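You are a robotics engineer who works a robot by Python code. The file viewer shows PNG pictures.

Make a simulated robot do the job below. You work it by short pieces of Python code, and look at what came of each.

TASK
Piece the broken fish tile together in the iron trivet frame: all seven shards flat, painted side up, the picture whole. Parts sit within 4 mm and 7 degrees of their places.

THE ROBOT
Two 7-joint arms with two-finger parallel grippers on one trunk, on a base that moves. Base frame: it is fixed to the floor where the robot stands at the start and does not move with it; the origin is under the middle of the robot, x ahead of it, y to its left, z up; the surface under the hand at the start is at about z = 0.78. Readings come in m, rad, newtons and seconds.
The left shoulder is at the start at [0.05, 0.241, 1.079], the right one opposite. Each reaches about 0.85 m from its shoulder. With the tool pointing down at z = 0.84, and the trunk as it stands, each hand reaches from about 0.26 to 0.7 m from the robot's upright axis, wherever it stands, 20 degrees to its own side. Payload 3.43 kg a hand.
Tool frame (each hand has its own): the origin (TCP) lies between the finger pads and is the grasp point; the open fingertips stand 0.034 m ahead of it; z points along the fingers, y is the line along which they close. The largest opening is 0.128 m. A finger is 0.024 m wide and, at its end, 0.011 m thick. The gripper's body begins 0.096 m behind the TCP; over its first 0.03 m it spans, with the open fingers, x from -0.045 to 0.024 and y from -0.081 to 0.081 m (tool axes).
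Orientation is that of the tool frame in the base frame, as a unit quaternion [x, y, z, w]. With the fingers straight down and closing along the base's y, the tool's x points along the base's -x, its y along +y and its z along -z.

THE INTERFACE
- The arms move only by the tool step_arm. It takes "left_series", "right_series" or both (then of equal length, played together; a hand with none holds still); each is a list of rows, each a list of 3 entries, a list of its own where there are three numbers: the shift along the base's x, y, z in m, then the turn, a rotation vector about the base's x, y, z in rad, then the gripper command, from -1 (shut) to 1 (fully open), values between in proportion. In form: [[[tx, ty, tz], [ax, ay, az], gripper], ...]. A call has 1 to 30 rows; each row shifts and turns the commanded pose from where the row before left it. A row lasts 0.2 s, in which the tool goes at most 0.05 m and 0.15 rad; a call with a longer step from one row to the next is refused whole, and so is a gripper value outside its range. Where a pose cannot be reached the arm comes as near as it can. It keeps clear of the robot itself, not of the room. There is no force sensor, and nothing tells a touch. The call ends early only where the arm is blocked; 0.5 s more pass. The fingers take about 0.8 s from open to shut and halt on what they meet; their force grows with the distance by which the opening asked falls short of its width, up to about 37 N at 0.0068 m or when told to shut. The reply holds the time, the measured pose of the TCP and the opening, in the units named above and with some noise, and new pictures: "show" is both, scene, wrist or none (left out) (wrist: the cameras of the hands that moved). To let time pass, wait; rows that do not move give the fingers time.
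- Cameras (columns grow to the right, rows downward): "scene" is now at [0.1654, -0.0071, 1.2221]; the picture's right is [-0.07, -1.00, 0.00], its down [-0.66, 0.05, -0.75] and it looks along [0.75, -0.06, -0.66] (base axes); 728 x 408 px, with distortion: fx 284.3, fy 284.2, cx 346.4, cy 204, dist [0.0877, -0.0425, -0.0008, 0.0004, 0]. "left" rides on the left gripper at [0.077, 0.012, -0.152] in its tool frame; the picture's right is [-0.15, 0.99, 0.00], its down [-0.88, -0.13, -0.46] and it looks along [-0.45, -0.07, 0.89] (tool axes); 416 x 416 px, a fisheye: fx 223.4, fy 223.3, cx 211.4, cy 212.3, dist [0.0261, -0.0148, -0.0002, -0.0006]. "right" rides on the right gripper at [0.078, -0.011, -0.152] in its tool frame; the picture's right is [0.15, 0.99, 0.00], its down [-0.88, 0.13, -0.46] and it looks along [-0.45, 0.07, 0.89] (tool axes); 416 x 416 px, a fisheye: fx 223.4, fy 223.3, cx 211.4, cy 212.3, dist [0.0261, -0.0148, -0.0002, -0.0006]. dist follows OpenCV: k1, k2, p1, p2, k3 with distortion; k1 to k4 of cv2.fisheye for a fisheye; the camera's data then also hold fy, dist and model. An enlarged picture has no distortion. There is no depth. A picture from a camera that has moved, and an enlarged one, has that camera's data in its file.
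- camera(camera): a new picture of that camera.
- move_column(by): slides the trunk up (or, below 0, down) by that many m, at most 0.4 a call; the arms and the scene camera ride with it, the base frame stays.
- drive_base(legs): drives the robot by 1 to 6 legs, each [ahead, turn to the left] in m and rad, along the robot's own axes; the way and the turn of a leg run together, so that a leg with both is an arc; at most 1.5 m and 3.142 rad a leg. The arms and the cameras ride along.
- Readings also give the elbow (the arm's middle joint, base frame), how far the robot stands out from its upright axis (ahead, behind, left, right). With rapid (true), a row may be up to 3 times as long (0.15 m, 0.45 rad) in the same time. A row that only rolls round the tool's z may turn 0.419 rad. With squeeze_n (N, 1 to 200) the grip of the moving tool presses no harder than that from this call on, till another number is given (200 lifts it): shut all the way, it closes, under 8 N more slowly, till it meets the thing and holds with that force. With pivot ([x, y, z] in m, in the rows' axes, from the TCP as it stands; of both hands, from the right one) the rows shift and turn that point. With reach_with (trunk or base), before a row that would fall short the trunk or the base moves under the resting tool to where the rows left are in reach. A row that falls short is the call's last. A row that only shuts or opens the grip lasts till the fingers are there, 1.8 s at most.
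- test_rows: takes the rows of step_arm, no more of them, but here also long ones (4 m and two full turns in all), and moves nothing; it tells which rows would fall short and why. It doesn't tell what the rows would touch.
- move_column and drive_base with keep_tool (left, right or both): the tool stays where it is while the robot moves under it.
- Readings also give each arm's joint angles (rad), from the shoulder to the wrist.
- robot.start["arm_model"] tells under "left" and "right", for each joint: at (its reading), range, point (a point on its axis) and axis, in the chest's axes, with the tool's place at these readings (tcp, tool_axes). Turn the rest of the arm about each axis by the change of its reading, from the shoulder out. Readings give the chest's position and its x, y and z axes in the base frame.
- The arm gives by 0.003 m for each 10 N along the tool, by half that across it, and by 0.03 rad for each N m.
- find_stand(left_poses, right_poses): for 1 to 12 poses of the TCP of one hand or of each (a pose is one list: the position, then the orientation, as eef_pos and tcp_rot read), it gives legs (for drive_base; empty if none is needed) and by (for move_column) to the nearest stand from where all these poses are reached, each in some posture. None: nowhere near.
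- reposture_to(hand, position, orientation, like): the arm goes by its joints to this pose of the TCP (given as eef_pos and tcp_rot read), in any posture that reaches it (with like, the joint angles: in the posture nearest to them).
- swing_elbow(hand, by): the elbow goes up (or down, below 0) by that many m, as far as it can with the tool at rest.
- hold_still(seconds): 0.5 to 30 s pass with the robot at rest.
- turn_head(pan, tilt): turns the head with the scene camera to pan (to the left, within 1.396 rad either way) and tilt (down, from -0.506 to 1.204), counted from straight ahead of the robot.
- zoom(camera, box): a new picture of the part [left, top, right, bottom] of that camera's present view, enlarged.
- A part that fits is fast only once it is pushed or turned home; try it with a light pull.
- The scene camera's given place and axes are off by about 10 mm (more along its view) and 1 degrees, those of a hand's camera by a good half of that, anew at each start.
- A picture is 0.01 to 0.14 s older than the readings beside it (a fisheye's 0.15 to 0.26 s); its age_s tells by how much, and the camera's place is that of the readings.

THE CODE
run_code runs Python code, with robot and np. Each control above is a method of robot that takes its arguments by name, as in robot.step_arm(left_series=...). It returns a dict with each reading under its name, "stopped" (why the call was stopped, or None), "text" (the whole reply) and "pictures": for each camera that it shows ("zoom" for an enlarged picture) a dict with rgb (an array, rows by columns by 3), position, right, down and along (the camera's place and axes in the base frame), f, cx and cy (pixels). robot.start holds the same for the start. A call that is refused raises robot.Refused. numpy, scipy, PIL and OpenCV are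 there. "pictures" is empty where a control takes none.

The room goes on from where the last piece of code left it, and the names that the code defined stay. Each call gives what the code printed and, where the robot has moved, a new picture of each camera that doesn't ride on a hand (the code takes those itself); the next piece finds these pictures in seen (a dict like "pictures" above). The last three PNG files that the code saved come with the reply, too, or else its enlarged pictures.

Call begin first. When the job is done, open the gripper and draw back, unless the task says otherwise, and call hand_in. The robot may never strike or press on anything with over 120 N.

Request:
begin()

```text
The code runs in /workdir/runs/start0.
t: 0.0
left_eef_pos: [0.3913, 0.2033, 1.0033]
left_tcp_rot: [-0.001, 1.0, 0.0, 0.001]
left_gripper_width: 0.1279
left_joint angles: [1.922, 0.845, -1.461, 1.937, 1.932, -1.826, 1.154]
left_elbow: [0.2567, 0.4615, 1.1566]
right_eef_pos: [0.5018, -0.1254, 1.0635]
right_tcp_rot: [0.0, 1.0, 0.001, 0.001]
right_gripper_width: 0.1283
right_joint angles: [2.22, 0.368, -1.897, 1.269, -0.981, 1.689, -2.306]
right_elbow: [0.291, -0.3334, 1.2518]
trunk travel left (down, up): [-0.25, 0.151]
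robot x, y, heading: [0.0005, 0.0035, -0.002]
stands out: [0.549, 0.28, 0.522, 0.407]
chest position: [0.0003, -0.0012, 1.0793]
chest axes: [[1.0, 0.0, 0.0], [0.0, 1.0, 0.0], [0.0, 0.0, 1.0]]
head pan, tilt: [-0.073, 0.717]
at 0 s; pictures: scene
```

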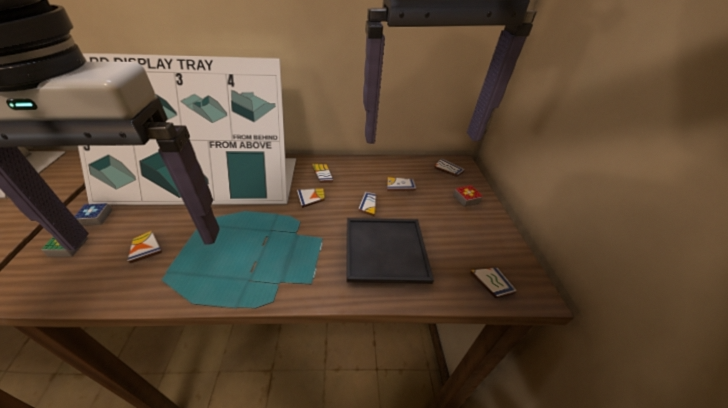

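```python
import cv2, json
from PIL import Image
print(robot.start.keys())
for k,v in robot.start.items():
    if k not in('pictures','text'): print(k,v)
for k,v in robot.start['pictures'].items():
    print(k,{a:b for a,b in v.items() if a!='rgb'})
r=robot.zoom(camera='scene',box=[280,140,540,310]); Image.fromarray(r['pictures']['zoom']['rgb']).save('z1.png')
print({a:b for a,b in r['pictures']['zoom'].items() if a!='rgb'}, r['pictures']['zoom']['rgb'].shape)
r=robot.zoom(camera='scene',box=[0,140,260,310]); Image.fromarray(r['pictures']['zoom']['rgb']).save('z2.png')
```

```text
dict_keys(['stopped', 'text', 't', 'left_eef_pos', 'left_tcp_rot', 'left_gripper_width', 'left_joint angles', 'left_elbow', 'right_eef_pos', 'right_tcp_rot', 'right_gripper_width', 'right_joint angles', 'right_elbow', 'trunk travel left (down, up)', 'robot x, y, heading', 'stands out', 'chest position', 'chest axes', 'head pan, tilt', 'pictures', 'arm_model'])
stopped None
t 0.0
left_eef_pos [0.3913, 0.2033, 1.0033]
left_tcp_rot [-0.001, 1.0, 0.0, 0.001]
left_gripper_width 0.1279
left_joint angles [1.922, 0.845, -1.461, 1.937, 1.932, -1.826, 1.154]
left_elbow [0.2567, 0.4615, 1.1566]
right_eef_pos [0.5018, -0.1254, 1.0635]
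right_tcp_rot [0.0, 1.0, 0.001, 0.001]
right_gripper_width 0.1283
right_joint angles [2.22, 0.368, -1.897, 1.269, -0.981, 1.689, -2.306]
right_elbow [0.291, -0.3334, 1.2518]
trunk travel left (down, up) [-0.25, 0.151]
robot x, y, heading [0.0005, 0.0035, -0.002]
stands out [0.549, 0.28, 0.522, 0.407]
chest position [0.0003, -0.0012, 1.0793]
chest axes [[1.0, 0.0, 0.0], [0.0, 1.0, 0.0], [0.0, 0.0, 1.0]]
head pan, tilt [-0.073, 0.717]
arm_model {'left': {'at': [1.92108, 0.84422, -1.46032, 1.93697, 1.93156, -1.82614, 1.15419], 'range': [[-1.15192, 2.96706], [-0.40143, 2.56563], [-2.56563, 2.56563], [0.03491, 2.51327], [-2.86234, 2.86234], [-2.00713, 2.00713], [-3.00197, 3.00197]], 'point': [[0.05, 0.1768, 0.0], [0.05, 0.2412, 0.0], [0.108, 0.3107, 0.0212], [0.2566, 0.4596, 0.0779], [0.3107, 0.384, 0.109], [0.3908, 0.2036, 0.1606], [0.3908, 0.2036, 0.1056]], 'axis': [[0.0, -1.0, 0.0], [-0.3432, 0.0, 0.9393], [-0.624, -0.7474, -0.228], [0.4186, -0.0733, -0.9052], [-0.3926, 0.8842, -0.2531], [-0.9139, -0.4058, 0.0002], [-0.0001, 0.0006, 1.0]], 'slides': [False, False, False, False, False, False, False], 'tcp': [0.3908, 0.2035, -0.0754], 'tool_axes': [[-1.0, -0.0012, -0.0001], [-0.0012, 1.0, -0.0006], [0.0001, -0.0006, -1.0]]}, 'right': {'at': [2.21936, 0.36792, -1.89682, 1.26816, -0.98088, 1.68983, -2.30523], 'range': [[-1.15192, 2.96706], [-0.40143, 2.56563], [-2.56563, 2.56563], [0.03491, 2.51327], [-2.86234, 2.86234], [-2.00713, 2.00713], [-3.00197, 3.00197]], 'point': [[0.05, -0.1767, 0.0], [0.05, -0.2411, 0.0], [0.1192, -0.2746, 0.0524], [0.2898, -0.335, 0.1737], [0.3651, -0.2764, 0.1964], [0.5009, -0.1261, 0.221], [0.501, -0.1261, 0.166]], 'axis': [[0.0, -1.0, 0.0], [0.604, 0.0, -0.797], [0.7436, -0.3597, 0.5636], [-0.4804, 0.2988, 0.8246], [0.6655, 0.7366, 0.1208], [-0.742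, 0.6704, -0.0005], [0.0017, 0.0012, -1.0]], 'slides': [False, False, False, False, False, False, False], 'tcp': [0.5013, -0.1259, -0.015], 'tool_axes': [[-1.0, 0.0004, -0.0017], [0.0004, 1.0, 0.0012], [0.0017, 0.0012, -1.0]]}}
scene {'position': array([ 0.1654, -0.0071,  1.2221]), 'right': array([-0.0738, -0.9973,  0.    ]), 'down': array([-0.6559,  0.0485, -0.7533]), 'along': array([ 0.7512, -0.0556, -0.6577]), 'f': 284.3, 'cx': 346.4, 'cy': 204.0, 'fy': 284.2, 'dist': array([ 0.0877, -0.0425, -0.0008,  0.0004,  0.    ]), 'model': 'radial', 'age_s': 0.029}
right {'position': array([ 0.4233, -0.1376,  1.2161]), 'right': array([-1.452e-01,  9.894e-01,  3.000e-04]), 'down': array([0.8802, 0.129 , 0.4567]), 'along': array([ 0.4518,  0.0666, -0.8896]), 'f': 223.4, 'cx': 211.4, 'cy': 212.3, 'fy': 223.3, 'dist': array([ 0.0261, -0.0148, -0.0002, -0.0006]), 'model': 'fisheye', 'age_s': 0.205}
left {'position': array([0.3131, 0.2151, 1.1543]), 'right': array([ 0.1453,  0.9894, -0.0012]), 'down': array([ 0.8801, -0.1287,  0.4571]), 'along': array([ 0.4521, -0.0675, -0.8895]), 'f': 223.4, 'cx': 211.4, 'cy': 212.3, 'fy': 223.3, 'dist': array([ 0.0261, -0.0148, -0.0002, -0.0006]), 'model': 'fisheye', 'age_s': 0.185}
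{'position': array([ 0.1654, -0.0071,  1.2221]), 'right': array([-0.0738, -0.9973,  0.    ]), 'down': array([-0.6559,  0.0485, -0.7533]), 'along': array([ 0.7512, -0.0556, -0.6577]), 'f': 691.6, 'cx': 215.9, 'cy': 154.2, 'age_s': 0.029} (409, 728, 3)
at 0 s; pictures: z1.png, z2.png
```

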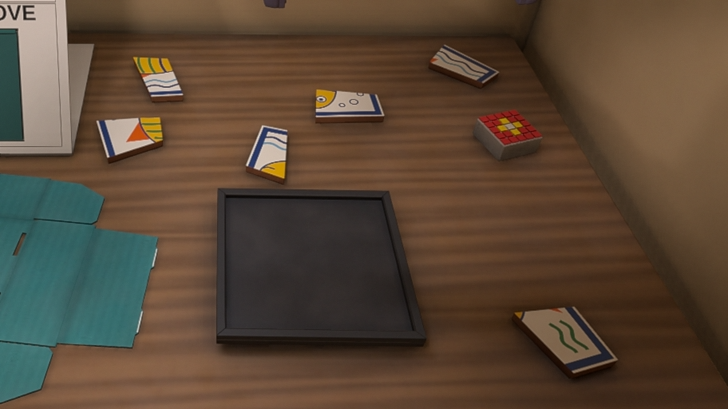

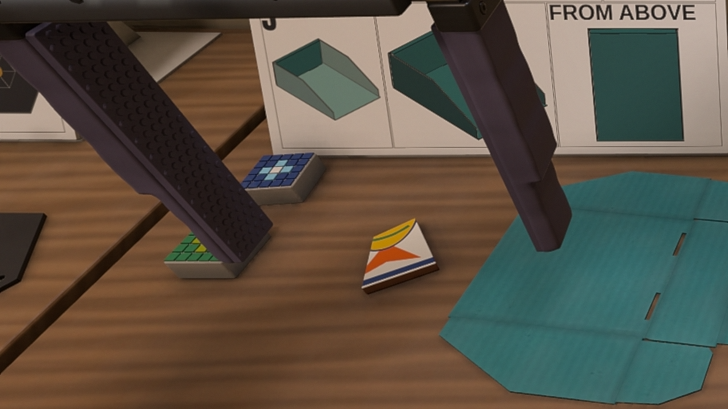

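```python
import time
from scipy.spatial.transform import Rotation as Rot
np.set_printoptions(precision=4,suppress=True,linewidth=150)
for c in ('left','right'):
    r=robot.camera(camera=c); p=r['pictures'][c]
    Image.fromarray(p['rgb']).resize((832,832),Image.LANCZOS).save(c+'.png')
print(r.keys()); print(r['text'])
```

```text
dict_keys(['stopped', 'text', 'taken', 'pictures'])
taken
at 0 s; pictures: left.png, right.png
```

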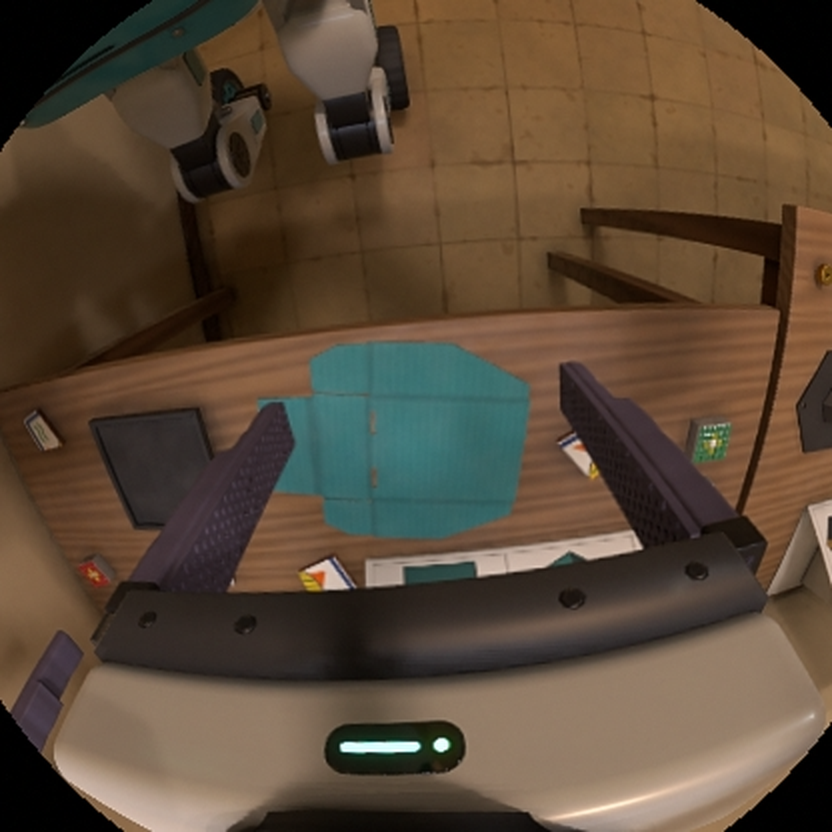

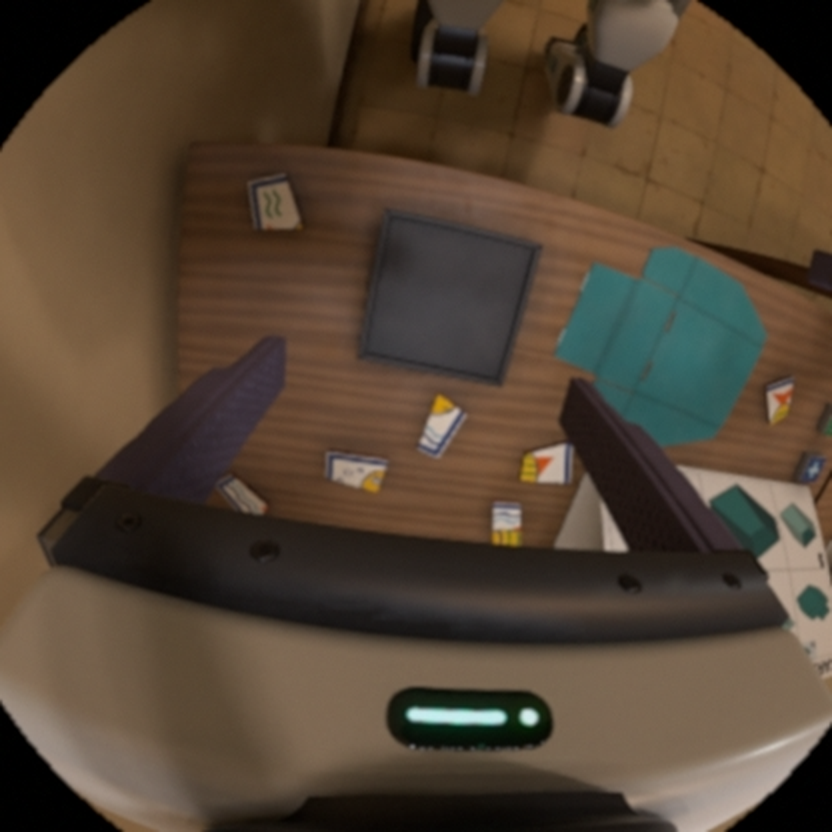

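```python
lib = r'''
import cv2, time, pickle
from PIL import Image
from scipy.spatial.transform import Rotation as Rot
def camR(p): return np.array([p['right'],p['down'],p['along']]).T
def ortho_R(M):
    U,S,Vt=np.linalg.svd(M); return U@Vt
def proj(p,X):
    X=np.asarray(X,float); sh=X.shape[:-1]; X=X.reshape(-1,3)
    C=(X-p['position'])@ortho_R(camR(p))
    z=np.maximum(C[:,2],1e-6); a=C[:,0]/z; b=C[:,1]/z
    m=p.get('model'); d=p.get('dist')
    if m=='fisheye':
        r=np.hypot(C[:,0],C[:,1])+1e-12; th=np.arctan2(r,C[:,2])
        td=th*(1+d[0]*th**2+d[1]*th**4+d[2]*th**6+d[3]*th**8)
        a=C[:,0]/r*td; b=C[:,1]/r*td
    elif m=='radial':
        r2=a*a+b*b; k=1+d[0]*r2+d[1]*r2**2+d[4]*r2**3
        a,b=a*k+2*d[2]*a*b+d[3]*(r2+2*a*a), b*k+d[2]*(r2+2*b*b)+2*d[3]*a*b
    return np.stack([p['f']*a+p['cx'],p.get('fy',p['f'])*b+p['cy']],-1).reshape(sh+(2,))
def ray(p,uv):
    uv=np.asarray(uv,float).reshape(-1,2)
    K=np.array([[p['f'],0,p['cx']],[0,p.get('fy',p['f']),p['cy']],[0,0,1]])
    m=p.get('model')
    if m=='fisheye': n=cv2.fisheye.undistortPoints(uv[None],K,np.array(p['dist']))[0]
    elif m=='radial': n=cv2.undistortPoints(uv[None],K,np.array(p['dist'])).reshape(-1,2)
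    else: n=(uv-[p['cx'],p['cy']])/p['f']
    d=np.c_[n,np.ones(len(n))]@ortho_R(camR(p)).T
    return d/np.linalg.norm(d,axis=1,keepdims=True)
def hit(p,uv,z):
    d=ray(p,uv); t=(z-p['position'][2])/d[:,2]
    return p['position']+d*t[:,None]
def ortho(p,xr,yr,z,res=0.0005):
    # picture up = +x, picture left = +y
    xs=xr[1]-res*np.arange(int(round((xr[1]-xr[0])/res))); ys=yr[1]-res*np.arange(int(round((yr[1]-yr[0])/res)))
    Y,X=np.meshgrid(ys,xs); uv=proj(p,np.stack([X,Y,np.full_like(X,z)],-1)).astype(np.float32)
    return cv2.remap(p['rgb'],uv[...,0],uv[...,1],cv2.INTER_CUBIC)
def save(a,n): Image.fromarray(np.ascontiguousarray(a)).save(n)
'''
open('lib.py','w').write(lib); exec(lib)
S=robot.start['pictures']
for k in S:
    save(ortho(S[k],(0.3,0.85),(-0.5,0.5),0.78,0.001),'o_%s.png'%k)
print(hit(S['scene'],[(322,172),(311,196),(368,203),(401,183),(449,167),(493,281),(143,246),(388,250)],0.79))
```

```text
[[ 0.7922  0.0113  0.79  ]
 [ 0.6941  0.0384  0.79  ]
 [ 0.6588 -0.0938  0.79  ]
 [ 0.7289 -0.1864  0.79  ]
 [ 0.7888 -0.3286  0.79  ]
 [ 0.4378 -0.2818  0.79  ]
 [ 0.565   0.3555  0.79  ]
 [ 0.5174 -0.1142  0.79  ]]
at 0 s; pictures: o_scene.png, o_right.png, o_left.png
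```

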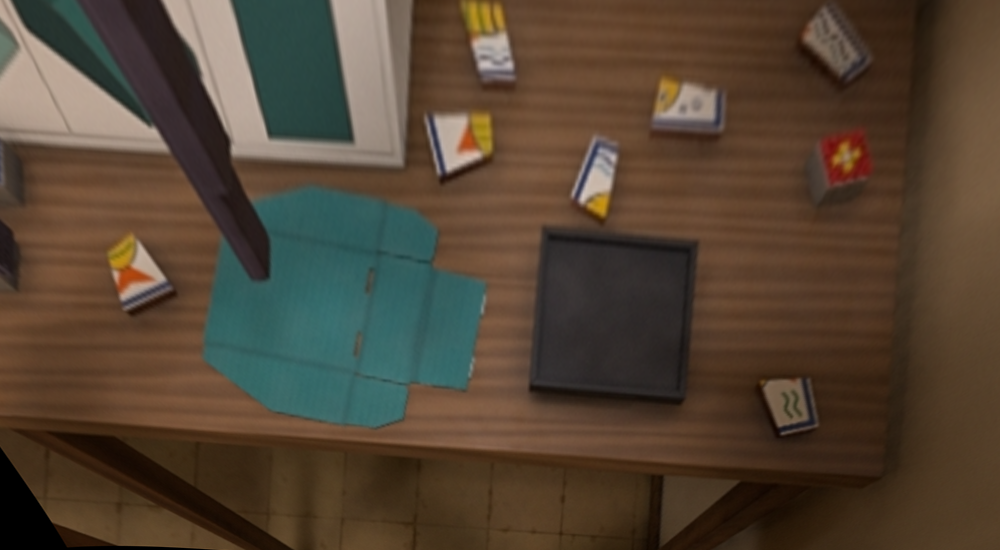

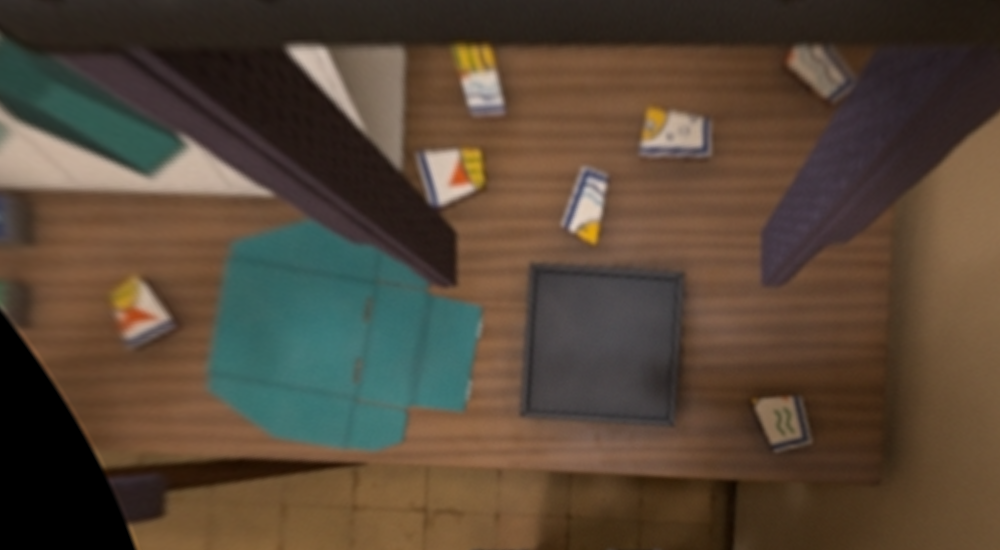

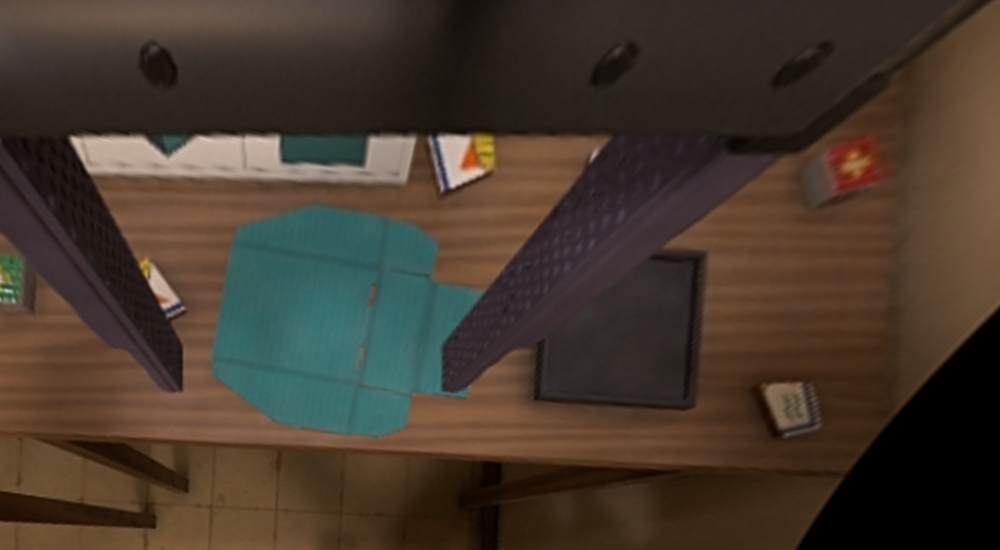

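```python
r=robot.turn_head(pan=-1.0,tilt=0.9); p1=r['pictures']['scene']; save(p1['rgb'],'h1.png'); print(r['text'])
r=robot.turn_head(pan=0.9,tilt=0.7); p2=r['pictures']['scene']; save(p2['rgb'],'h2.png')
r=robot.turn_head(pan=-0.2,tilt=0.3); p3=r['pictures']['scene']; save(p3['rgb'],'h3.png')
print(hit(S['right'],[(345/2,100/2),(330/2,145/2),(358/2,10/2)],0.0))
```

```text
t: 1.6
left_eef_pos: [0.3913, 0.2033, 1.0033]
left_tcp_rot: [-0.001, 1.0, 0.0, 0.001]
left_gripper_width: 0.1279
left_joint angles: [1.922, 0.845, -1.461, 1.937, 1.932, -1.826, 1.154]
left_elbow: [0.2567, 0.4615, 1.1566]
right_eef_pos: [0.5018, -0.1253, 1.0635]
right_tcp_rot: [0.0, 1.0, 0.001, 0.001]
right_gripper_width: 0.1283
right_joint angles: [2.22, 0.368, -1.897, 1.269, -0.981, 1.689, -2.306]
right_elbow: [0.291, -0.3334, 1.2518]
trunk travel left (down, up): [-0.25, 0.151]
robot x, y, heading: [0.0005, 0.0035, -0.002]
stands out: [0.549, 0.28, 0.522, 0.407]
chest position: [0.0003, -0.0012, 1.0793]
chest axes: [[1.0, 0.0, 0.0], [0.0, 1.0, 0.0], [0.0, 0.0, 1.0]]
head pan, tilt: [-1.0, 0.901]
[[ 0.1425 -0.3803  0.    ]
 [ 0.2704 -0.4025  0.    ]
 [-0.1324 -0.3888  0.    ]]
at 6 s; pictures: scene, h1.png, h2.png, h3.png
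```

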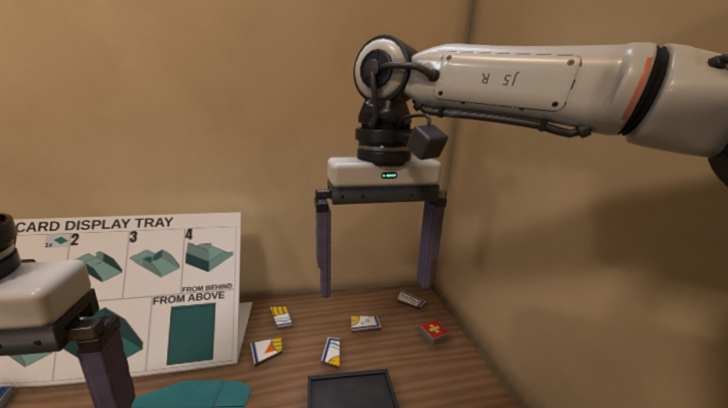

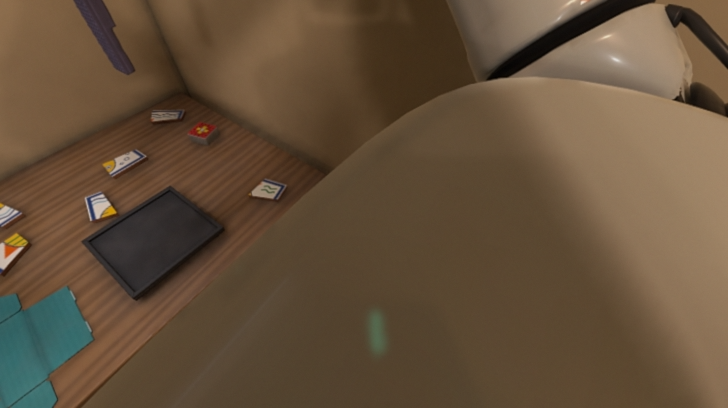

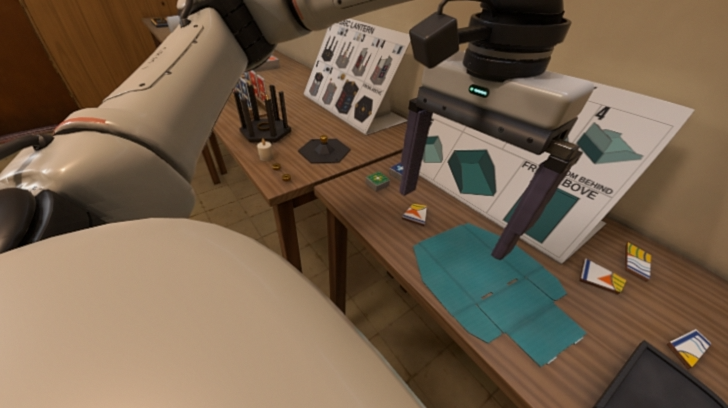

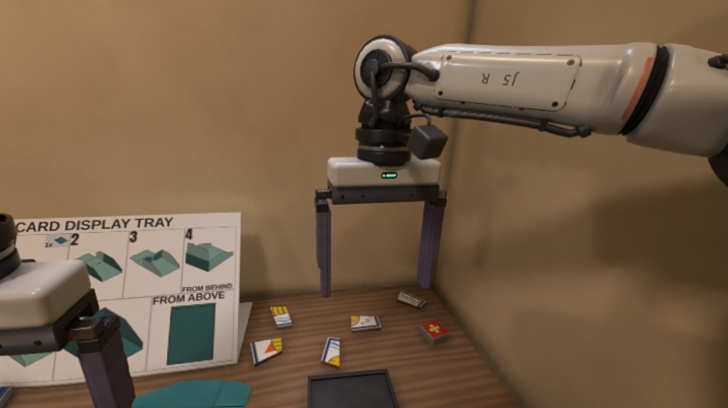

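```python
lib2=r'''
AM=robot.start['arm_model']
def fk(hand,q,chest=None,axes=None):
    m=AM[hand]; R=np.eye(3); t=np.zeros(3); pts=[]
    for i in range(7):
        p=np.array(m['point'][i]); a=np.array(m['axis'][i]); a=a/np.linalg.norm(a)
        pts.append(R@p+t)
        Ri=Rot.from_rotvec(a*(q[i]-m['at'][i])).as_matrix()
        t=t+R@(p-Ri@p); R=R@Ri
    tcp=R@np.array(m['tcp'])+t; Rt=R@np.array(m['tool_axes']).T; pts=np.array(pts)
    if chest is not None:
        A=np.array(axes).T if axes is not None else np.eye(3)
        tcp=A@tcp+chest; Rt=A@Rt; pts=pts@A.T+chest
    return tcp,Rt,pts
ST={k:v for k,v in robot.start.items() if k not in('pictures','text','arm_model')}
def upd(r):
    for k,v in r.items():
        if k not in('pictures','text'): ST[k]=v
    if r.get('stopped'): print('STOPPED:',r['stopped'])
    return r
def brief(h):
    R=Rot.from_quat(ST[h+'_tcp_rot']).as_matrix()
    print(h,'pos',ST[h+'_eef_pos'],'yaw %.1f'%np.degrees(np.arctan2(-R[1,0],-R[0,0])),'z',R[:,2].round(3),'w',ST[h+'_gripper_width'],'q',ST[h+'_joint angles'],'elb',ST[h+'_elbow'],'out',ST['stands out'],'base',ST['robot x, y, heading'],'chest',ST['chest position'])
'''
open('lib2.py','w').write(lib2); exec(lib2)
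r=upd(robot.swing_elbow(hand='right',by=0.05)); brief('right')
print(fk('right',ST['right_joint angles'],np.array(ST['chest position'])))
r=robot.zoom(camera='right',box=[130,170,290,280]); p=r['pictures']['zoom']; save(p['rgb'],'z1.png'); print({a:b for a,b in p.items() if a!='rgb'},p['rgb'].shape)
r=robot.zoom(camera='left',box=[20,0,260,130]); p=r['pictures']['zoom']; save(p['rgb'],'z2.png'); print({a:b for a,b in p.items() if a!='rgb'},p['rgb'].shape)
```

```text
right pos [0.5019, -0.1255, 1.0634] yaw -0.0 z [ 0.002  0.002 -1.   ] w 0.1283 q [2.426, 0.255, -2.281, 1.269, -0.672, 1.517, -2.464] elb [0.2597, -0.3077, 1.3002] out [0.549, 0.28, 0.522, 0.379] base [0.0005, 0.0035, -0.002] chest [0.0004, -0.0013, 1.0796]
(array([ 0.5015, -0.1275,  1.0639]), array([[-1.    ,  0.0006,  0.0001],
       [ 0.0006,  1.    ,  0.0002],
       [-0.0001,  0.0002, -1.    ]]), array([[ 0.0504, -0.178 ,  1.0796],
       [ 0.0504, -0.2424,  1.0796],
       [ 0.1095, -0.2659,  1.1475],
       [ 0.2595, -0.306 ,  1.3003],
       [ 0.3427, -0.2551,  1.3108],
       [ 0.5015, -0.1274,  1.2999],
       [ 0.5015, -0.1275,  1.2449]]))
{'position': array([ 0.4234, -0.1379,  1.2161]), 'right': array([-0.1454,  0.9894,  0.0009]), 'down': array([0.8803, 0.129 , 0.4565]), 'along': array([ 0.4516,  0.0672, -0.8897]), 'f': 540.5, 'cx': 211.7, 'cy': 173.7, 'age_s': 0.2} (416, 416, 3)
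{'position': array([0.3132, 0.2149, 1.1542]), 'right': array([ 0.1455,  0.9894, -0.0008]), 'down': array([ 0.8801, -0.1291,  0.4569]), 'along': array([ 0.4519, -0.0672, -0.8895]), 'f': 168.7, 'cx': 361.5, 'cy': 361.5, 'age_s': 0.213} (416, 416, 3)
at 7 s; pictures: scene, z1.png, z2.png
```

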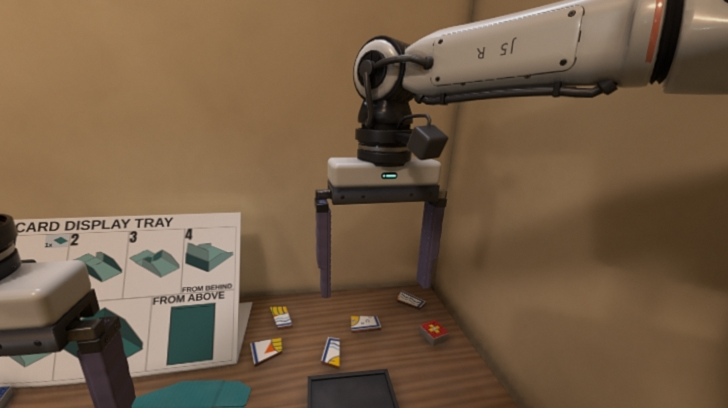

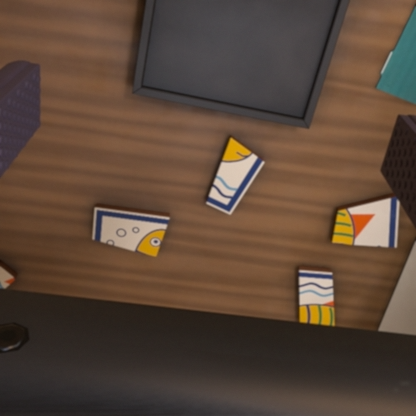

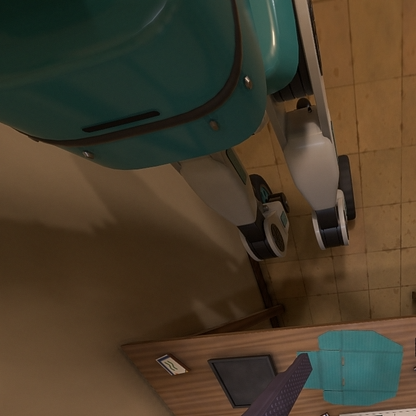

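```python
def tri(obs):
    A=np.zeros((3,3));b=np.zeros(3)
    for p,uv in obs:
        d=ray(p,uv)[0]; M=np.eye(3)-np.outer(d,d); A+=M; b+=M@p['position']
    X=np.linalg.solve(A,b)
    return X,[np.linalg.norm(np.cross(X-p['position'],ray(p,uv)[0])).round(4) for p,uv in obs]
print('L knee',tri([(S['left'],(355/2,130/2)),(S['right'],(592/2,98/2))]))
print('R knee',tri([(S['left'],(205/2,170/2)),(S['right'],(452/2,58/2))]))
print('table corner',tri([(S['scene'],(574,318)),(S['right'],(190/2,143/2))]))
r=upd(robot.turn_head(pan=-0.1,tilt=0.72)); sc=r['pictures']['scene']
rough={'A':(0.79,0.012),'B':(0.694,0.038),'C':(0.659,-0.094),'D':(0.729,-0.186),'E':(0.789,-0.329),'F':(0.438,-0.282),'G':(0.565,0.3555)}
def zoom_at(cam,base,X,half):
    u,v=proj(base,np.array(X)); H,W=base['rgb'].shape[:2]; hx=half*W/H
    box=[max(0,u-hx),max(0,v-half),min(W,u+hx),min(H,v+half)]
    return robot.zoom(camera=cam,box=[int(round(b)) for b in box])['pictures']['zoom']
tiles=[]
for k,(x,y) in rough.items():
    p=zoom_at('scene',sc,(x,y,0.79),34)
    tiles.append(ortho(p,(x-.05,x+.05),(y-.05,y+.05),0.79,0.0003))
tiles.append(np.zeros_like(tiles[0]))
save(np.vstack([np.hstack(tiles[:4]),np.hstack(tiles[4:])]),'t.png')
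```

```text
L knee (array([0.1538, 0.1265, 0.4051]), [np.float64(0.0059), np.float64(0.0059)])
R knee (array([ 0.1551, -0.127 ,  0.4367]), [np.float64(0.0105), np.float64(0.0105)])
table corner (array([ 0.3678, -0.3755,  0.7873]), [np.float64(0.0001), np.float64(0.0001)])
at 8 s; pictures: scene, t.png
```

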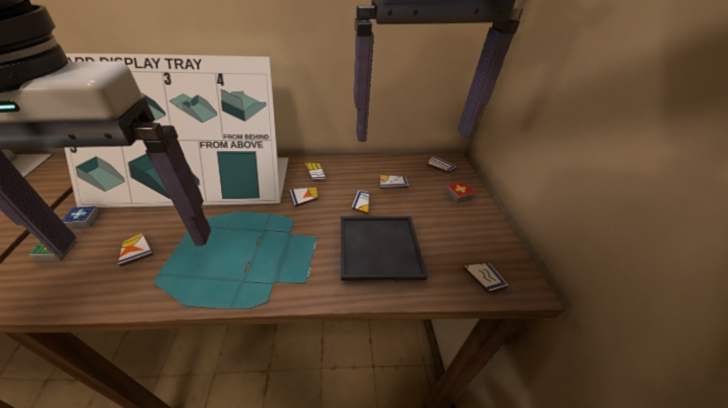

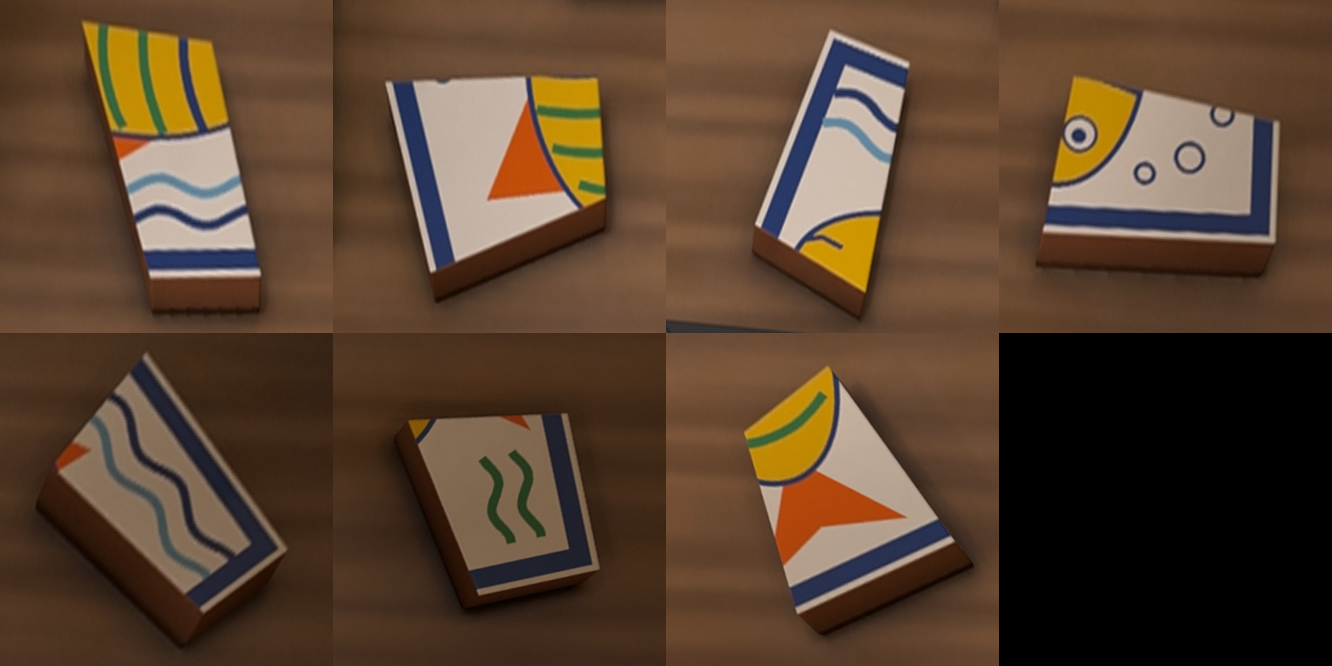

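```python
lib3=r'''
GRIP=globals().get('GRIP',{'left':1.0,'right':1.0})
R0=np.diag([-1.,1,-1])
def Ryaw(deg): return Rot.from_euler('z',deg,degrees=True).as_matrix()@R0
def cur(h): return np.array(ST[h+'_eef_pos']),Rot.from_quat(ST[h+'_tcp_rot']).as_matrix()
def yaw_of(R): return np.degrees(np.arctan2(-R[1,0],-R[0,0]))
def mkrows(h,pos,R,v=0.03,w=0.12,g=None):
    p0,Rc=cur(h)
    d=np.zeros(3) if pos is None else np.array(pos,float)-p0
    rv=np.zeros(3) if R is None else Rot.from_matrix(R@Rc.T).as_rotvec()
    n=max(1,int(np.ceil(max(np.linalg.norm(d)/v,np.linalg.norm(rv)/w))))
    g=GRIP[h] if g is None else g
    return [[(d/n).tolist(),(rv/n).tolist(),float(g)] for i in range(n)]
WALL_LIM=0.395
def run_rows(h,rows,chunk=30,**kw):
    for i in range(0,len(rows),chunk):
        r=upd(robot.step_arm(**{h+'_series':rows[i:i+chunk]},**kw))
        if r['stopped']: 
            print(r['text'][-600:]); return False
        if h=='right' and ST['stands out'][3]-ST['robot x, y, heading'][1]>WALL_LIM and i+chunk<len(rows):
            print('near wall',ST['stands out']); return False
    return True
def goto(h,pos=None,R=None,v=0.03,w=0.12,chunk=30,fix=0):
    if R is not None and np.ndim(R)==0: R=Ryaw(R)
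    ok=run_rows(h,mkrows(h,pos,R,v,w),chunk)
    for i in range(fix):
        if ok: ok=run_rows(h,mkrows(h,pos,R,v,w))
    return ok
def gcmd(width): return float(np.clip(width/0.128*2-1,-1,1))
def grip(h,width=None,**kw):
    GRIP[h]=-1.0 if width is None else gcmd(width)
    r=upd(robot.step_arm(**{h+'_series':[[[0,0,0],[0,0,0],GRIP[h]]]*3},**kw))
    return ST[h+'_gripper_width']
def cam(c): return robot.camera(camera=c)['pictures'][c]
'''
open('lib3.py','w').write(lib3); exec(lib3)
rows=mkrows('right',(0.53,-0.1,1.0),Ryaw(0))
print(robot.test_rows(right_series=rows))
for row in rows:
    run_rows('right',[row]); brief('right')
```

```text
{'stopped': None, 'text': 'every row is in reach', 'every row is in reach': '', 'pictures': {}}
right pos [0.51, -0.1178, 1.0437] yaw -0.1 z [ 0.  0. -1.] w 0.1283 q [2.368, 0.243, -2.257, 1.26, -0.71, 1.489, -2.442] elb [0.273, -0.3018, 1.2856] out [0.557, 0.28, 0.522, 0.375] base [0.0005, 0.0035, -0.002] chest [-0.0, -0.0013, 1.0788]
right pos [0.5201, -0.1089, 1.02] yaw -0.0 z [ 0.  0. -1.] w 0.1283 q [2.283, 0.239, -2.194, 1.236, -0.787, 1.482, -2.409] elb [0.2876, -0.2995, 1.2683] out [0.569, 0.28, 0.522, 0.373] base [0.0005, 0.0035, -0.002] chest [0.0002, -0.0013, 1.0796]
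right pos [0.53, -0.0997, 1.0019] yaw -0.0 z [ 0.  0. -1.] w 0.1283 q [2.211, 0.232, -2.143, 1.211, -0.85, 1.477, -2.382] elb [0.3017, -0.2969, 1.2546] out [0.578, 0.28, 0.522, 0.37] base [0.0005, 0.0035, -0.002] chest [0.0003, -0.0012, 1.079]
at 10 s; pictures: scene
```

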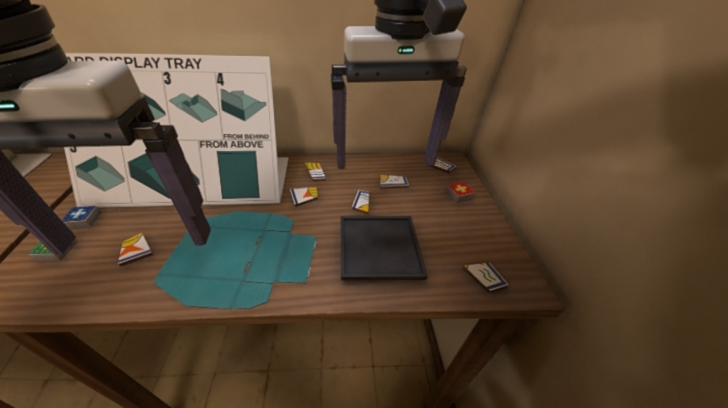

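```python
lib4=r'''
OCC={}
m=np.zeros((416,416),np.uint8)
for P in ([(0,560),(40,530),(90,475),(400,528),(740,548),(832,600),(832,832),(0,832)],[(98,478),(268,333),(292,338),(290,397),(205,504)],[(556,420),(570,374),(592,378),(747,552),(626,554)]):
    cv2.fillPoly(m,[(np.array(P)/2).astype(np.int32)],1)
OCC['right']=cv2.dilate(m,np.ones((3,3)))
m=np.zeros((416,416),np.uint8)
for P in ([(0,700),(100,598),(120,578),(400,588),(725,528),(752,513),(832,560),(832,832),(0,832)],[(128,585),(268,398),(290,400),(299,440),(230,594)],[(556,363),(582,358),(737,520),(645,552),(556,412)]):
    cv2.fillPoly(m,[(np.array(P)/2).astype(np.int32)],1)
OCC['left']=cv2.dilate(m,np.ones((3,3)))
def zoom_pts(c,base,X,pad=4):
    uv=proj(base,X); H,W=base['rgb'].shape[:2]
    lo=uv.min(0)-pad; hi=uv.max(0)+pad; ce=(lo+hi)/2
    s=max((hi[0]-lo[0])/W,(hi[1]-lo[1])/H,1/6.)
    box=np.array([ce[0]-s*W/2,ce[1]-s*H/2,ce[0]+s*W/2,ce[1]+s*H/2])
    box=np.clip(box,0,[W,H,W,H])
    return robot.zoom(camera=c,box=[int(round(b)) for b in box])['pictures']['zoom']
def disc(x,y,z,r,n=16):
    a=np.linspace(0,2*np.pi,n,endpoint=False); return np.c_[x+r*np.cos(a),y+r*np.sin(a),np.full(n,z)]
def visible(c,base,X,maxang=52):
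    uv=proj(base,X); H,W=base['rgb'].shape[:2]
    if (uv<3).any() or (uv[:,0]>W-4).any() or (uv[:,1]>H-4).any(): return False
    d=X-base['position']; d=d/np.linalg.norm(d,axis=1,keepdims=True)
    if np.degrees(np.arccos(d@base['along'])).max()>maxang: return False
    if c in OCC and OCC[c][uv[:,1].astype(int),uv[:,0].astype(int)].any(): return False
    return True
VIEWS=globals().get('VIEWS',[])
def collect(c,targets,z=0.795,tag=''):
    robot.hold_still(seconds=0.5)
    base=cam(c); got=[]
    for k,(x,y) in targets.items():
        if visible(c,base,np.vstack([disc(x,y,z,0.033),disc(x,y,z,0.015)])):
            p=zoom_pts(c,base,disc(x,y,z,0.052))
            VIEWS.append(dict(cam=c,k=k,p=p,tag=tag,st=dict(ST))); got.append(k)
    VIEWS.append(dict(cam=c,k='base',p=base,tag=tag,st=dict(ST)))
    return got
'''
open('lib4.py','w').write(lib4); exec(lib4)
rough={'A':(0.785,0.018),'B':(0.683,0.043),'C':(0.648,-0.088),'D':(0.718,-0.178),'E':(0.785,-0.325),'F':(0.432,-0.282),'G':(0.545,0.357)}
poses=[((0.53,-0.1,1.0),0),((0.53,-0.1,1.0),-45),((0.53,-0.1,1.0),-90),((0.55,-0.12,1.0),-135),((0.56,-0.1,1.0),-180),((0.56,-0.1,0.92),-180),((0.57,-0.1,0.92),-225)]
for i,(P,y) in enumerate(poses):
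    ok=goto('right',P,y,chunk=4); brief('right')
    if not ok: break
    print(collect('right',rough,tag='r%d'%i))
save(np.hstack([v['p']['rgb'] for v in VIEWS if v['k']=='base'][-3:]),'t.png')
```

```text
right pos [0.5298, -0.1005, 1.0004] yaw -0.0 z [ 0.002  0.002 -1.   ] w 0.1283 q [2.211, 0.234, -2.145, 1.216, -0.852, 1.47, -2.381] elb [0.3022, -0.3004, 1.2533] out [0.577, 0.28, 0.522, 0.371] base [0.0005, 0.0035, -0.002] chest [0.0003, -0.0012, 1.0791]
['B', 'C', 'F']
right pos [0.529, -0.1004, 0.9975] yaw -45.3 z [-0.001 -0.002 -1.   ] w 0.1283 q [2.225, 0.22, -2.182, 1.216, -0.82, 1.454, -1.606] elb [0.2991, -0.2919, 1.2548] out [0.596, 0.28, 0.522, 0.367] base [0.0005, 0.0035, -0.002] chest [0.0003, -0.0012, 1.0793]
['B', 'C']
right pos [0.5304, -0.0987, 1.0003] yaw -90.2 z [-0.003  0.    -1.   ] w 0.1283 q [2.224, 0.213, -2.182, 1.199, -0.815, 1.463, -0.831] elb [0.2966, -0.2897, 1.2555] out [0.612, 0.28, 0.522, 0.365] base [0.0005, 0.0035, -0.002] chest [0.0007, -0.0004, 1.0798]
['A', 'B', 'C', 'F']
right pos [0.5508, -0.1201, 1.0004] yaw -134.8 z [ 0.     0.004 -1.   ] w 0.1283 q [2.197, 0.223, -2.201, 1.121, -0.82, 1.484, -0.127] elb [0.3055, -0.2955, 1.2482] out [0.618, 0.28, 0.522, 0.369] base [0.0005, 0.0035, -0.002] chest [0.0008, -0.0006, 1.0798]
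['B', 'C', 'D', 'E']
right pos [0.5599, -0.0998, 1.0002] yaw -179.9 z [-0.004 -0.002 -1.   ] w 0.1283 q [2.152, 0.154, -2.169, 1.016, -0.831, 1.52, 0.66] elb [0.3154, -0.2705, 1.2396] out [0.661, 0.28, 0.522, 0.347] base [0.0005, 0.0035, -0.002] chest [-0.0009, 0.0005, 1.0785]
['B', 'C', 'D']
right pos [0.558, -0.102, 0.9198] yaw -179.8 z [ 0.004 -0.006 -1.   ] w 0.1283 q [2.061, 0.192, -2.208, 1.159, -0.906, 1.339, 0.724] elb [0.3272, -0.2836, 1.2125] out [0.658, 0.28, 0.522, 0.359] base [0.0005, 0.0035, -0.002] chest [-0.001, 0.0005, 1.0785]
['B', 'C', 'D']
right pos [0.5708, -0.0989, 0.9203] yaw 134.8 z [ 0.002  0.004 -1.   ] w 0.1283 q [2.019, 0.171, -2.176, 1.073, -0.923, 1.372, 1.489] elb [0.3291, -0.2781, 1.2025] out [0.656, 0.28, 0.522, 0.353] base [0.0005, 0.0035, -0.002] chest [-0.0007, 0.0003, 1.0787]
['B', 'C', 'D', 'F']
at 26 s; pictures: scene, t.png
```

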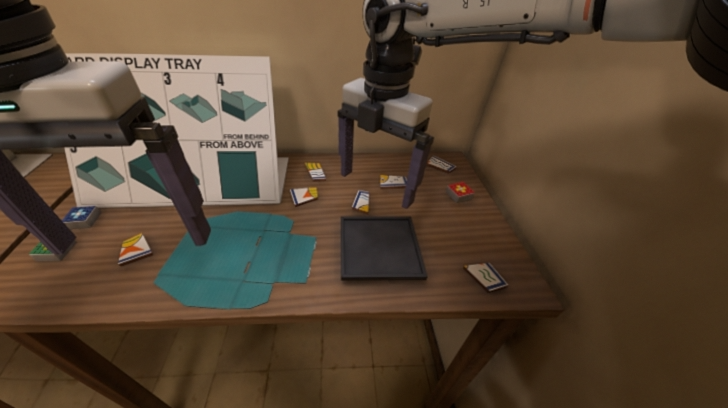

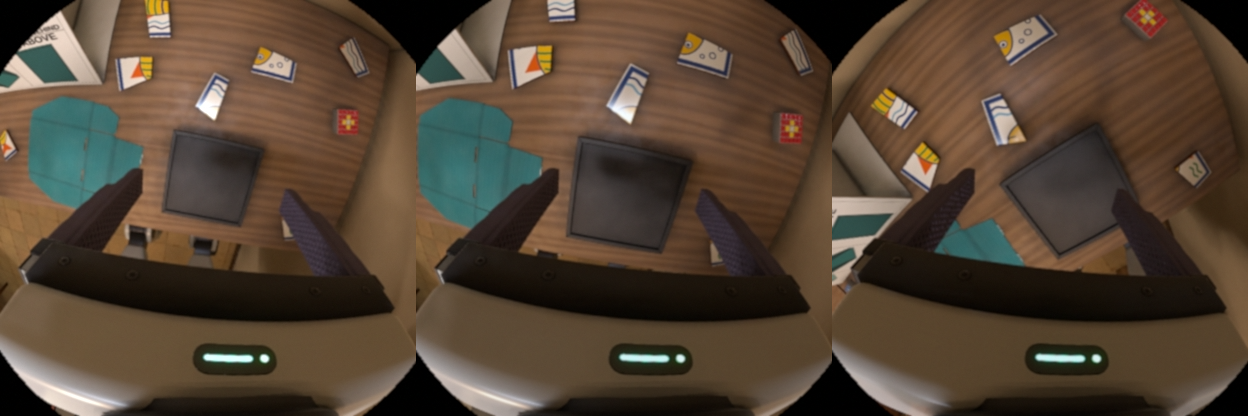

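```python
poses=[((0.59,-0.1,0.87),-180),((0.59,-0.12,0.87),-120),((0.58,-0.1,0.87),-70),((0.52,-0.14,0.9),-20),((0.48,-0.2,0.9),-70),((0.50,-0.14,1.0),20)]
for i,(P,y) in enumerate(poses):
    ok=goto('right',P,y,chunk=4); brief('right')
    if not ok: break
    print(collect('right',rough,tag='rb%d'%i))
def sheet(ims,n):
    ims=list(ims)
    while len(ims)%n: ims.append(np.zeros_like(ims[0]))
    return np.vstack([np.hstack(ims[i:i+n]) for i in range(0,len(ims),n)])
vs=sorted([v for v in VIEWS if v['k']!='base'],key=lambda v:v['k'])
ims=[]
for v in vs:
    x,y=rough[v['k']]; im=ortho(v['p'],(x-.06,x+.06),(y-.06,y+.06),0.79,0.0006); cv2.putText(im,v['k']+v['tag'],(3,14),0,0.5,(255,255,255)); ims.append(im)
save(sheet(ims,7),'t.png')
```

```text
right pos [0.5887, -0.0993, 0.8694] yaw 179.9 z [ 0.002 -0.    -1.   ] w 0.1283 q [1.861, 0.159, -2.094, 0.972, -1.058, 1.365, 0.682] elb [0.3493, -0.2719, 1.1609] out [0.69, 0.28, 0.522, 0.348] base [0.0005, 0.0035, -0.002] chest [-0.001, 0.0005, 1.0787]
['B', 'C', 'D']
right pos [0.5894, -0.1202, 0.8697] yaw -119.9 z [ 0.001  0.003 -1.   ] w 0.1283 q [1.817, 0.236, -1.981, 1.007, -1.176, 1.412, -0.36] elb [0.3467, -0.2967, 1.1444] out [0.667, 0.28, 0.522, 0.369] base [0.0005, 0.0035, -0.002] chest [-0.0009, 0.0004, 1.0787]
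['C']
right pos [0.5818, -0.0995, 0.8706] yaw -69.6 z [ 0.003 -0.007 -1.   ] w 0.1283 q [1.798, 0.215, -1.925, 1.033, -1.227, 1.433, -1.171] elb [0.3543, -0.2878, 1.1413] out [0.662, 0.28, 0.522, 0.361] base [0.0005, 0.0035, -0.002] chest [-0.0009, 0.0005, 1.0784]
['A', 'B']
near wall [0.618, 0.28, 0.522, 0.402]
right pos [0.5506, -0.1218, 0.8858] yaw -44.9 z [-0.005 -0.002 -1.   ] w 0.1283 q [1.84, 0.354, -1.883, 1.251, -1.26, 1.454, -1.517] elb [0.3375, -0.3295, 1.1548] out [0.618, 0.28, 0.522, 0.402] base [0.0005, 0.0035, -0.002] chest [-0.0008, 0.0006, 1.0784]
at 37 s; pictures: scene, t.png
```

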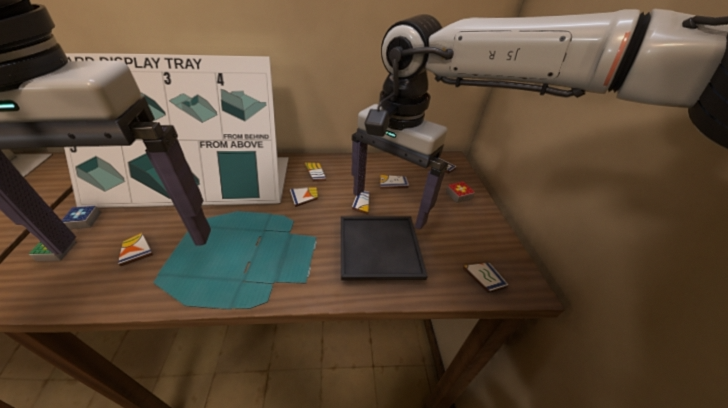

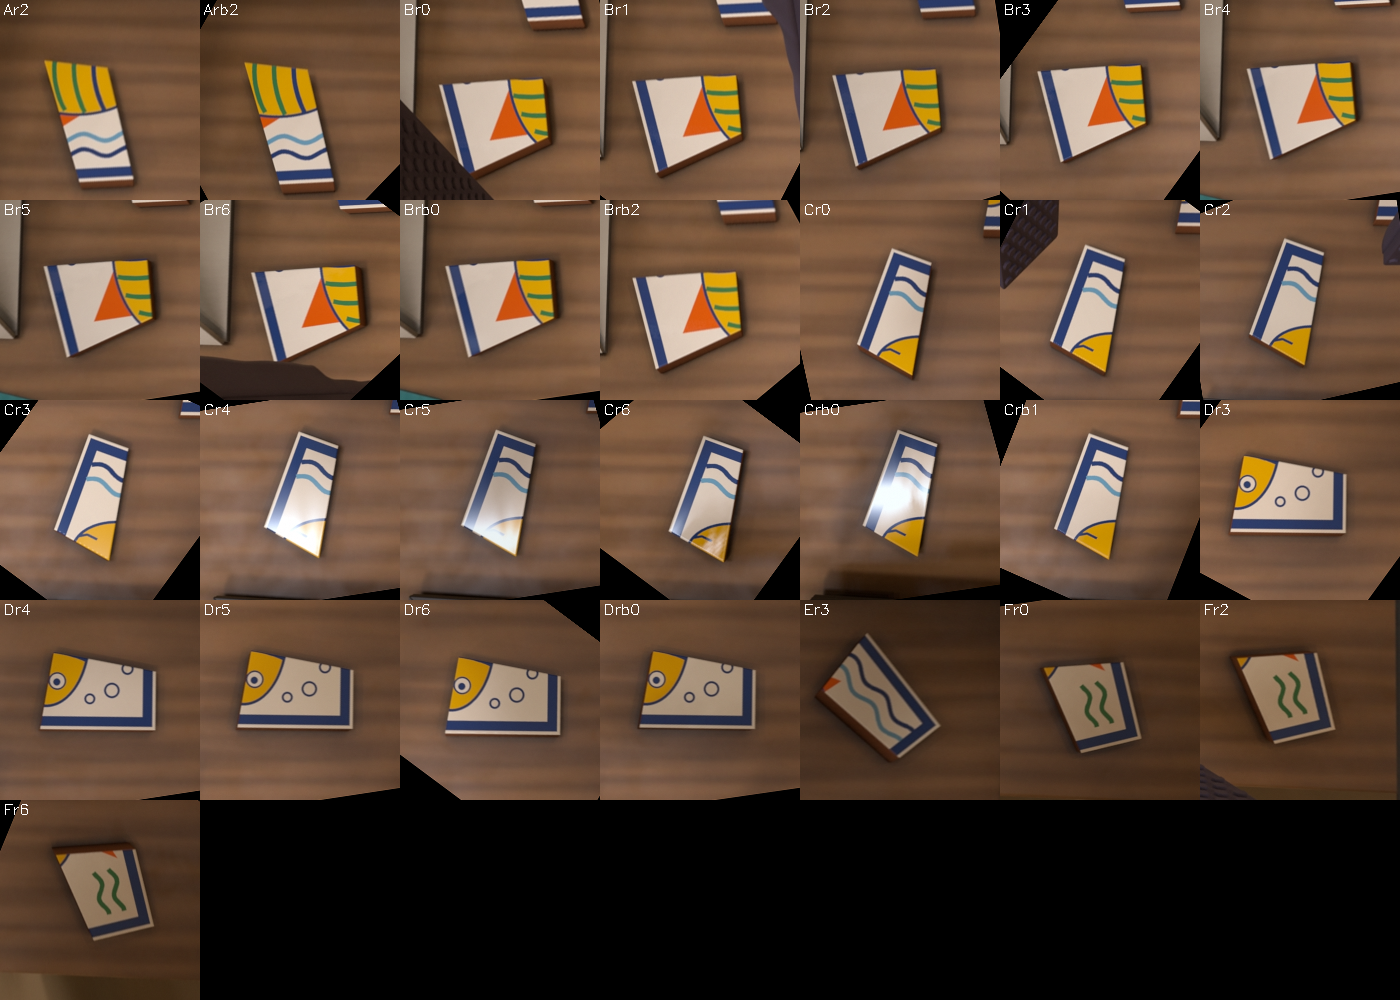

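```python
upd(robot.swing_elbow(hand='right',by=0.06)); brief('right')
goto('right',(0.56,-0.13,1.0),-90,chunk=2); brief('right')
upd(robot.swing_elbow(hand='right',by=0.04)); brief('right')
goto('right',(0.54,-0.24,1.1),-90,chunk=2); brief('right')
brief('left')
```

```text
right pos [0.5504, -0.1217, 0.8853] yaw -45.3 z [-0.003 -0.003 -1.   ] w 0.1283 q [2.054, 0.236, -2.288, 1.251, -0.899, 1.234, -1.632] elb [0.3271, -0.2983, 1.2095] out [0.618, 0.28, 0.522, 0.373] base [0.0005, 0.0035, -0.002] chest [0.0005, -0.0007, 1.0801]
right pos [0.5596, -0.1291, 1.0005] yaw -89.8 z [ 0.004  0.001 -1.   ] w 0.1283 q [2.155, 0.236, -2.154, 1.068, -0.878, 1.52, -0.929] elb [0.3121, -0.296, 1.2391] out [0.642, 0.28, 0.522, 0.372] base [0.0005, 0.0035, -0.002] chest [0.0001, 0.0007, 1.079]
right pos [0.5596, -0.1288, 1.0007] yaw -89.8 z [ 0.004 -0.001 -1.   ] w 0.1283 q [2.307, 0.089, -2.539, 1.068, -0.499, 1.384, -1.098] elb [0.2919, -0.2585, 1.2742] out [0.642, 0.28, 0.522, 0.327] base [0.0005, 0.0035, -0.002] chest [0.0, 0.001, 1.0781]
near wall [0.627, 0.28, 0.522, 0.412]
right pos [0.5464, -0.2019, 1.0671] yaw -89.8 z [ 0.006  0.    -1.   ] w 0.1283 q [2.293, 0.37, -2.192, 1.072, -0.852, 1.649, -1.058] elb [0.2795, -0.34, 1.2634] out [0.627, 0.28, 0.522, 0.412] base [0.0005, 0.0035, -0.002] chest [0.001, 0.0005, 1.078]
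left pos [0.3914, 0.2035, 1.0033] yaw 0.1 z [ 0.002 -0.002 -1.   ] w 0.1279 q [1.923, 0.843, -1.459, 1.936, 1.934, -1.827, 1.154] elb [0.2554, 0.4595, 1.1555] out [0.627, 0.28, 0.522, 0.412] base [0.0005, 0.0035, -0.002] chest [0.001, 0.0005, 1.078]
at 44 s; pictures: scene
```

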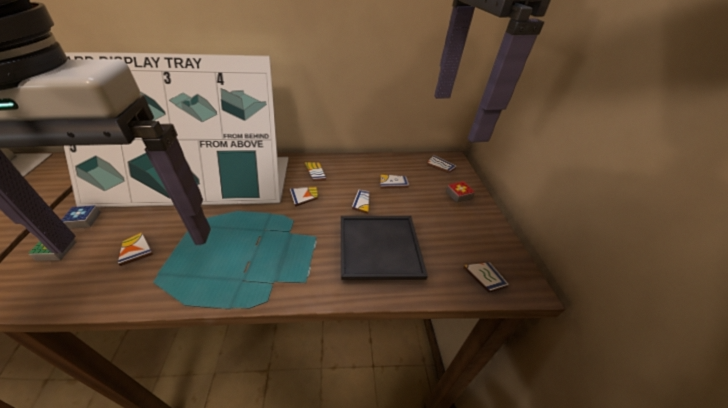

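```python
upd(robot.swing_elbow(hand='right',by=0.06)); brief('right')
pickle.dump(VIEWS,open('views.pkl','wb'))
# templates from clean views
best={'A':'rb2','B':'rb0','C':'rb1','D':'rb0','E':'r3','F':'r2'}
ims=[]
for k,t in best.items():
    v=[v for v in VIEWS if v['k']==k and v['tag']==t][0]; x,y=rough[k]
    ims.append(ortho(v['p'],(x-.06,x+.06),(y-.06,y+.06),0.79,0.00025))
save(sheet(ims,3),'t.png')
```

```text
right pos [0.5446, -0.2023, 1.0659] yaw -89.7 z [ 0.003 -0.003 -1.   ] w 0.1283 q [2.396, 0.274, -2.457, 1.07, -0.623, 1.559, -1.159] elb [0.2671, -0.3137, 1.2885] out [0.627, 0.28, 0.522, 0.385] base [0.0005, 0.0035, -0.002] chest [0.0008, 0.0005, 1.0781]
at 44 s; pictures: scene, t.png
```

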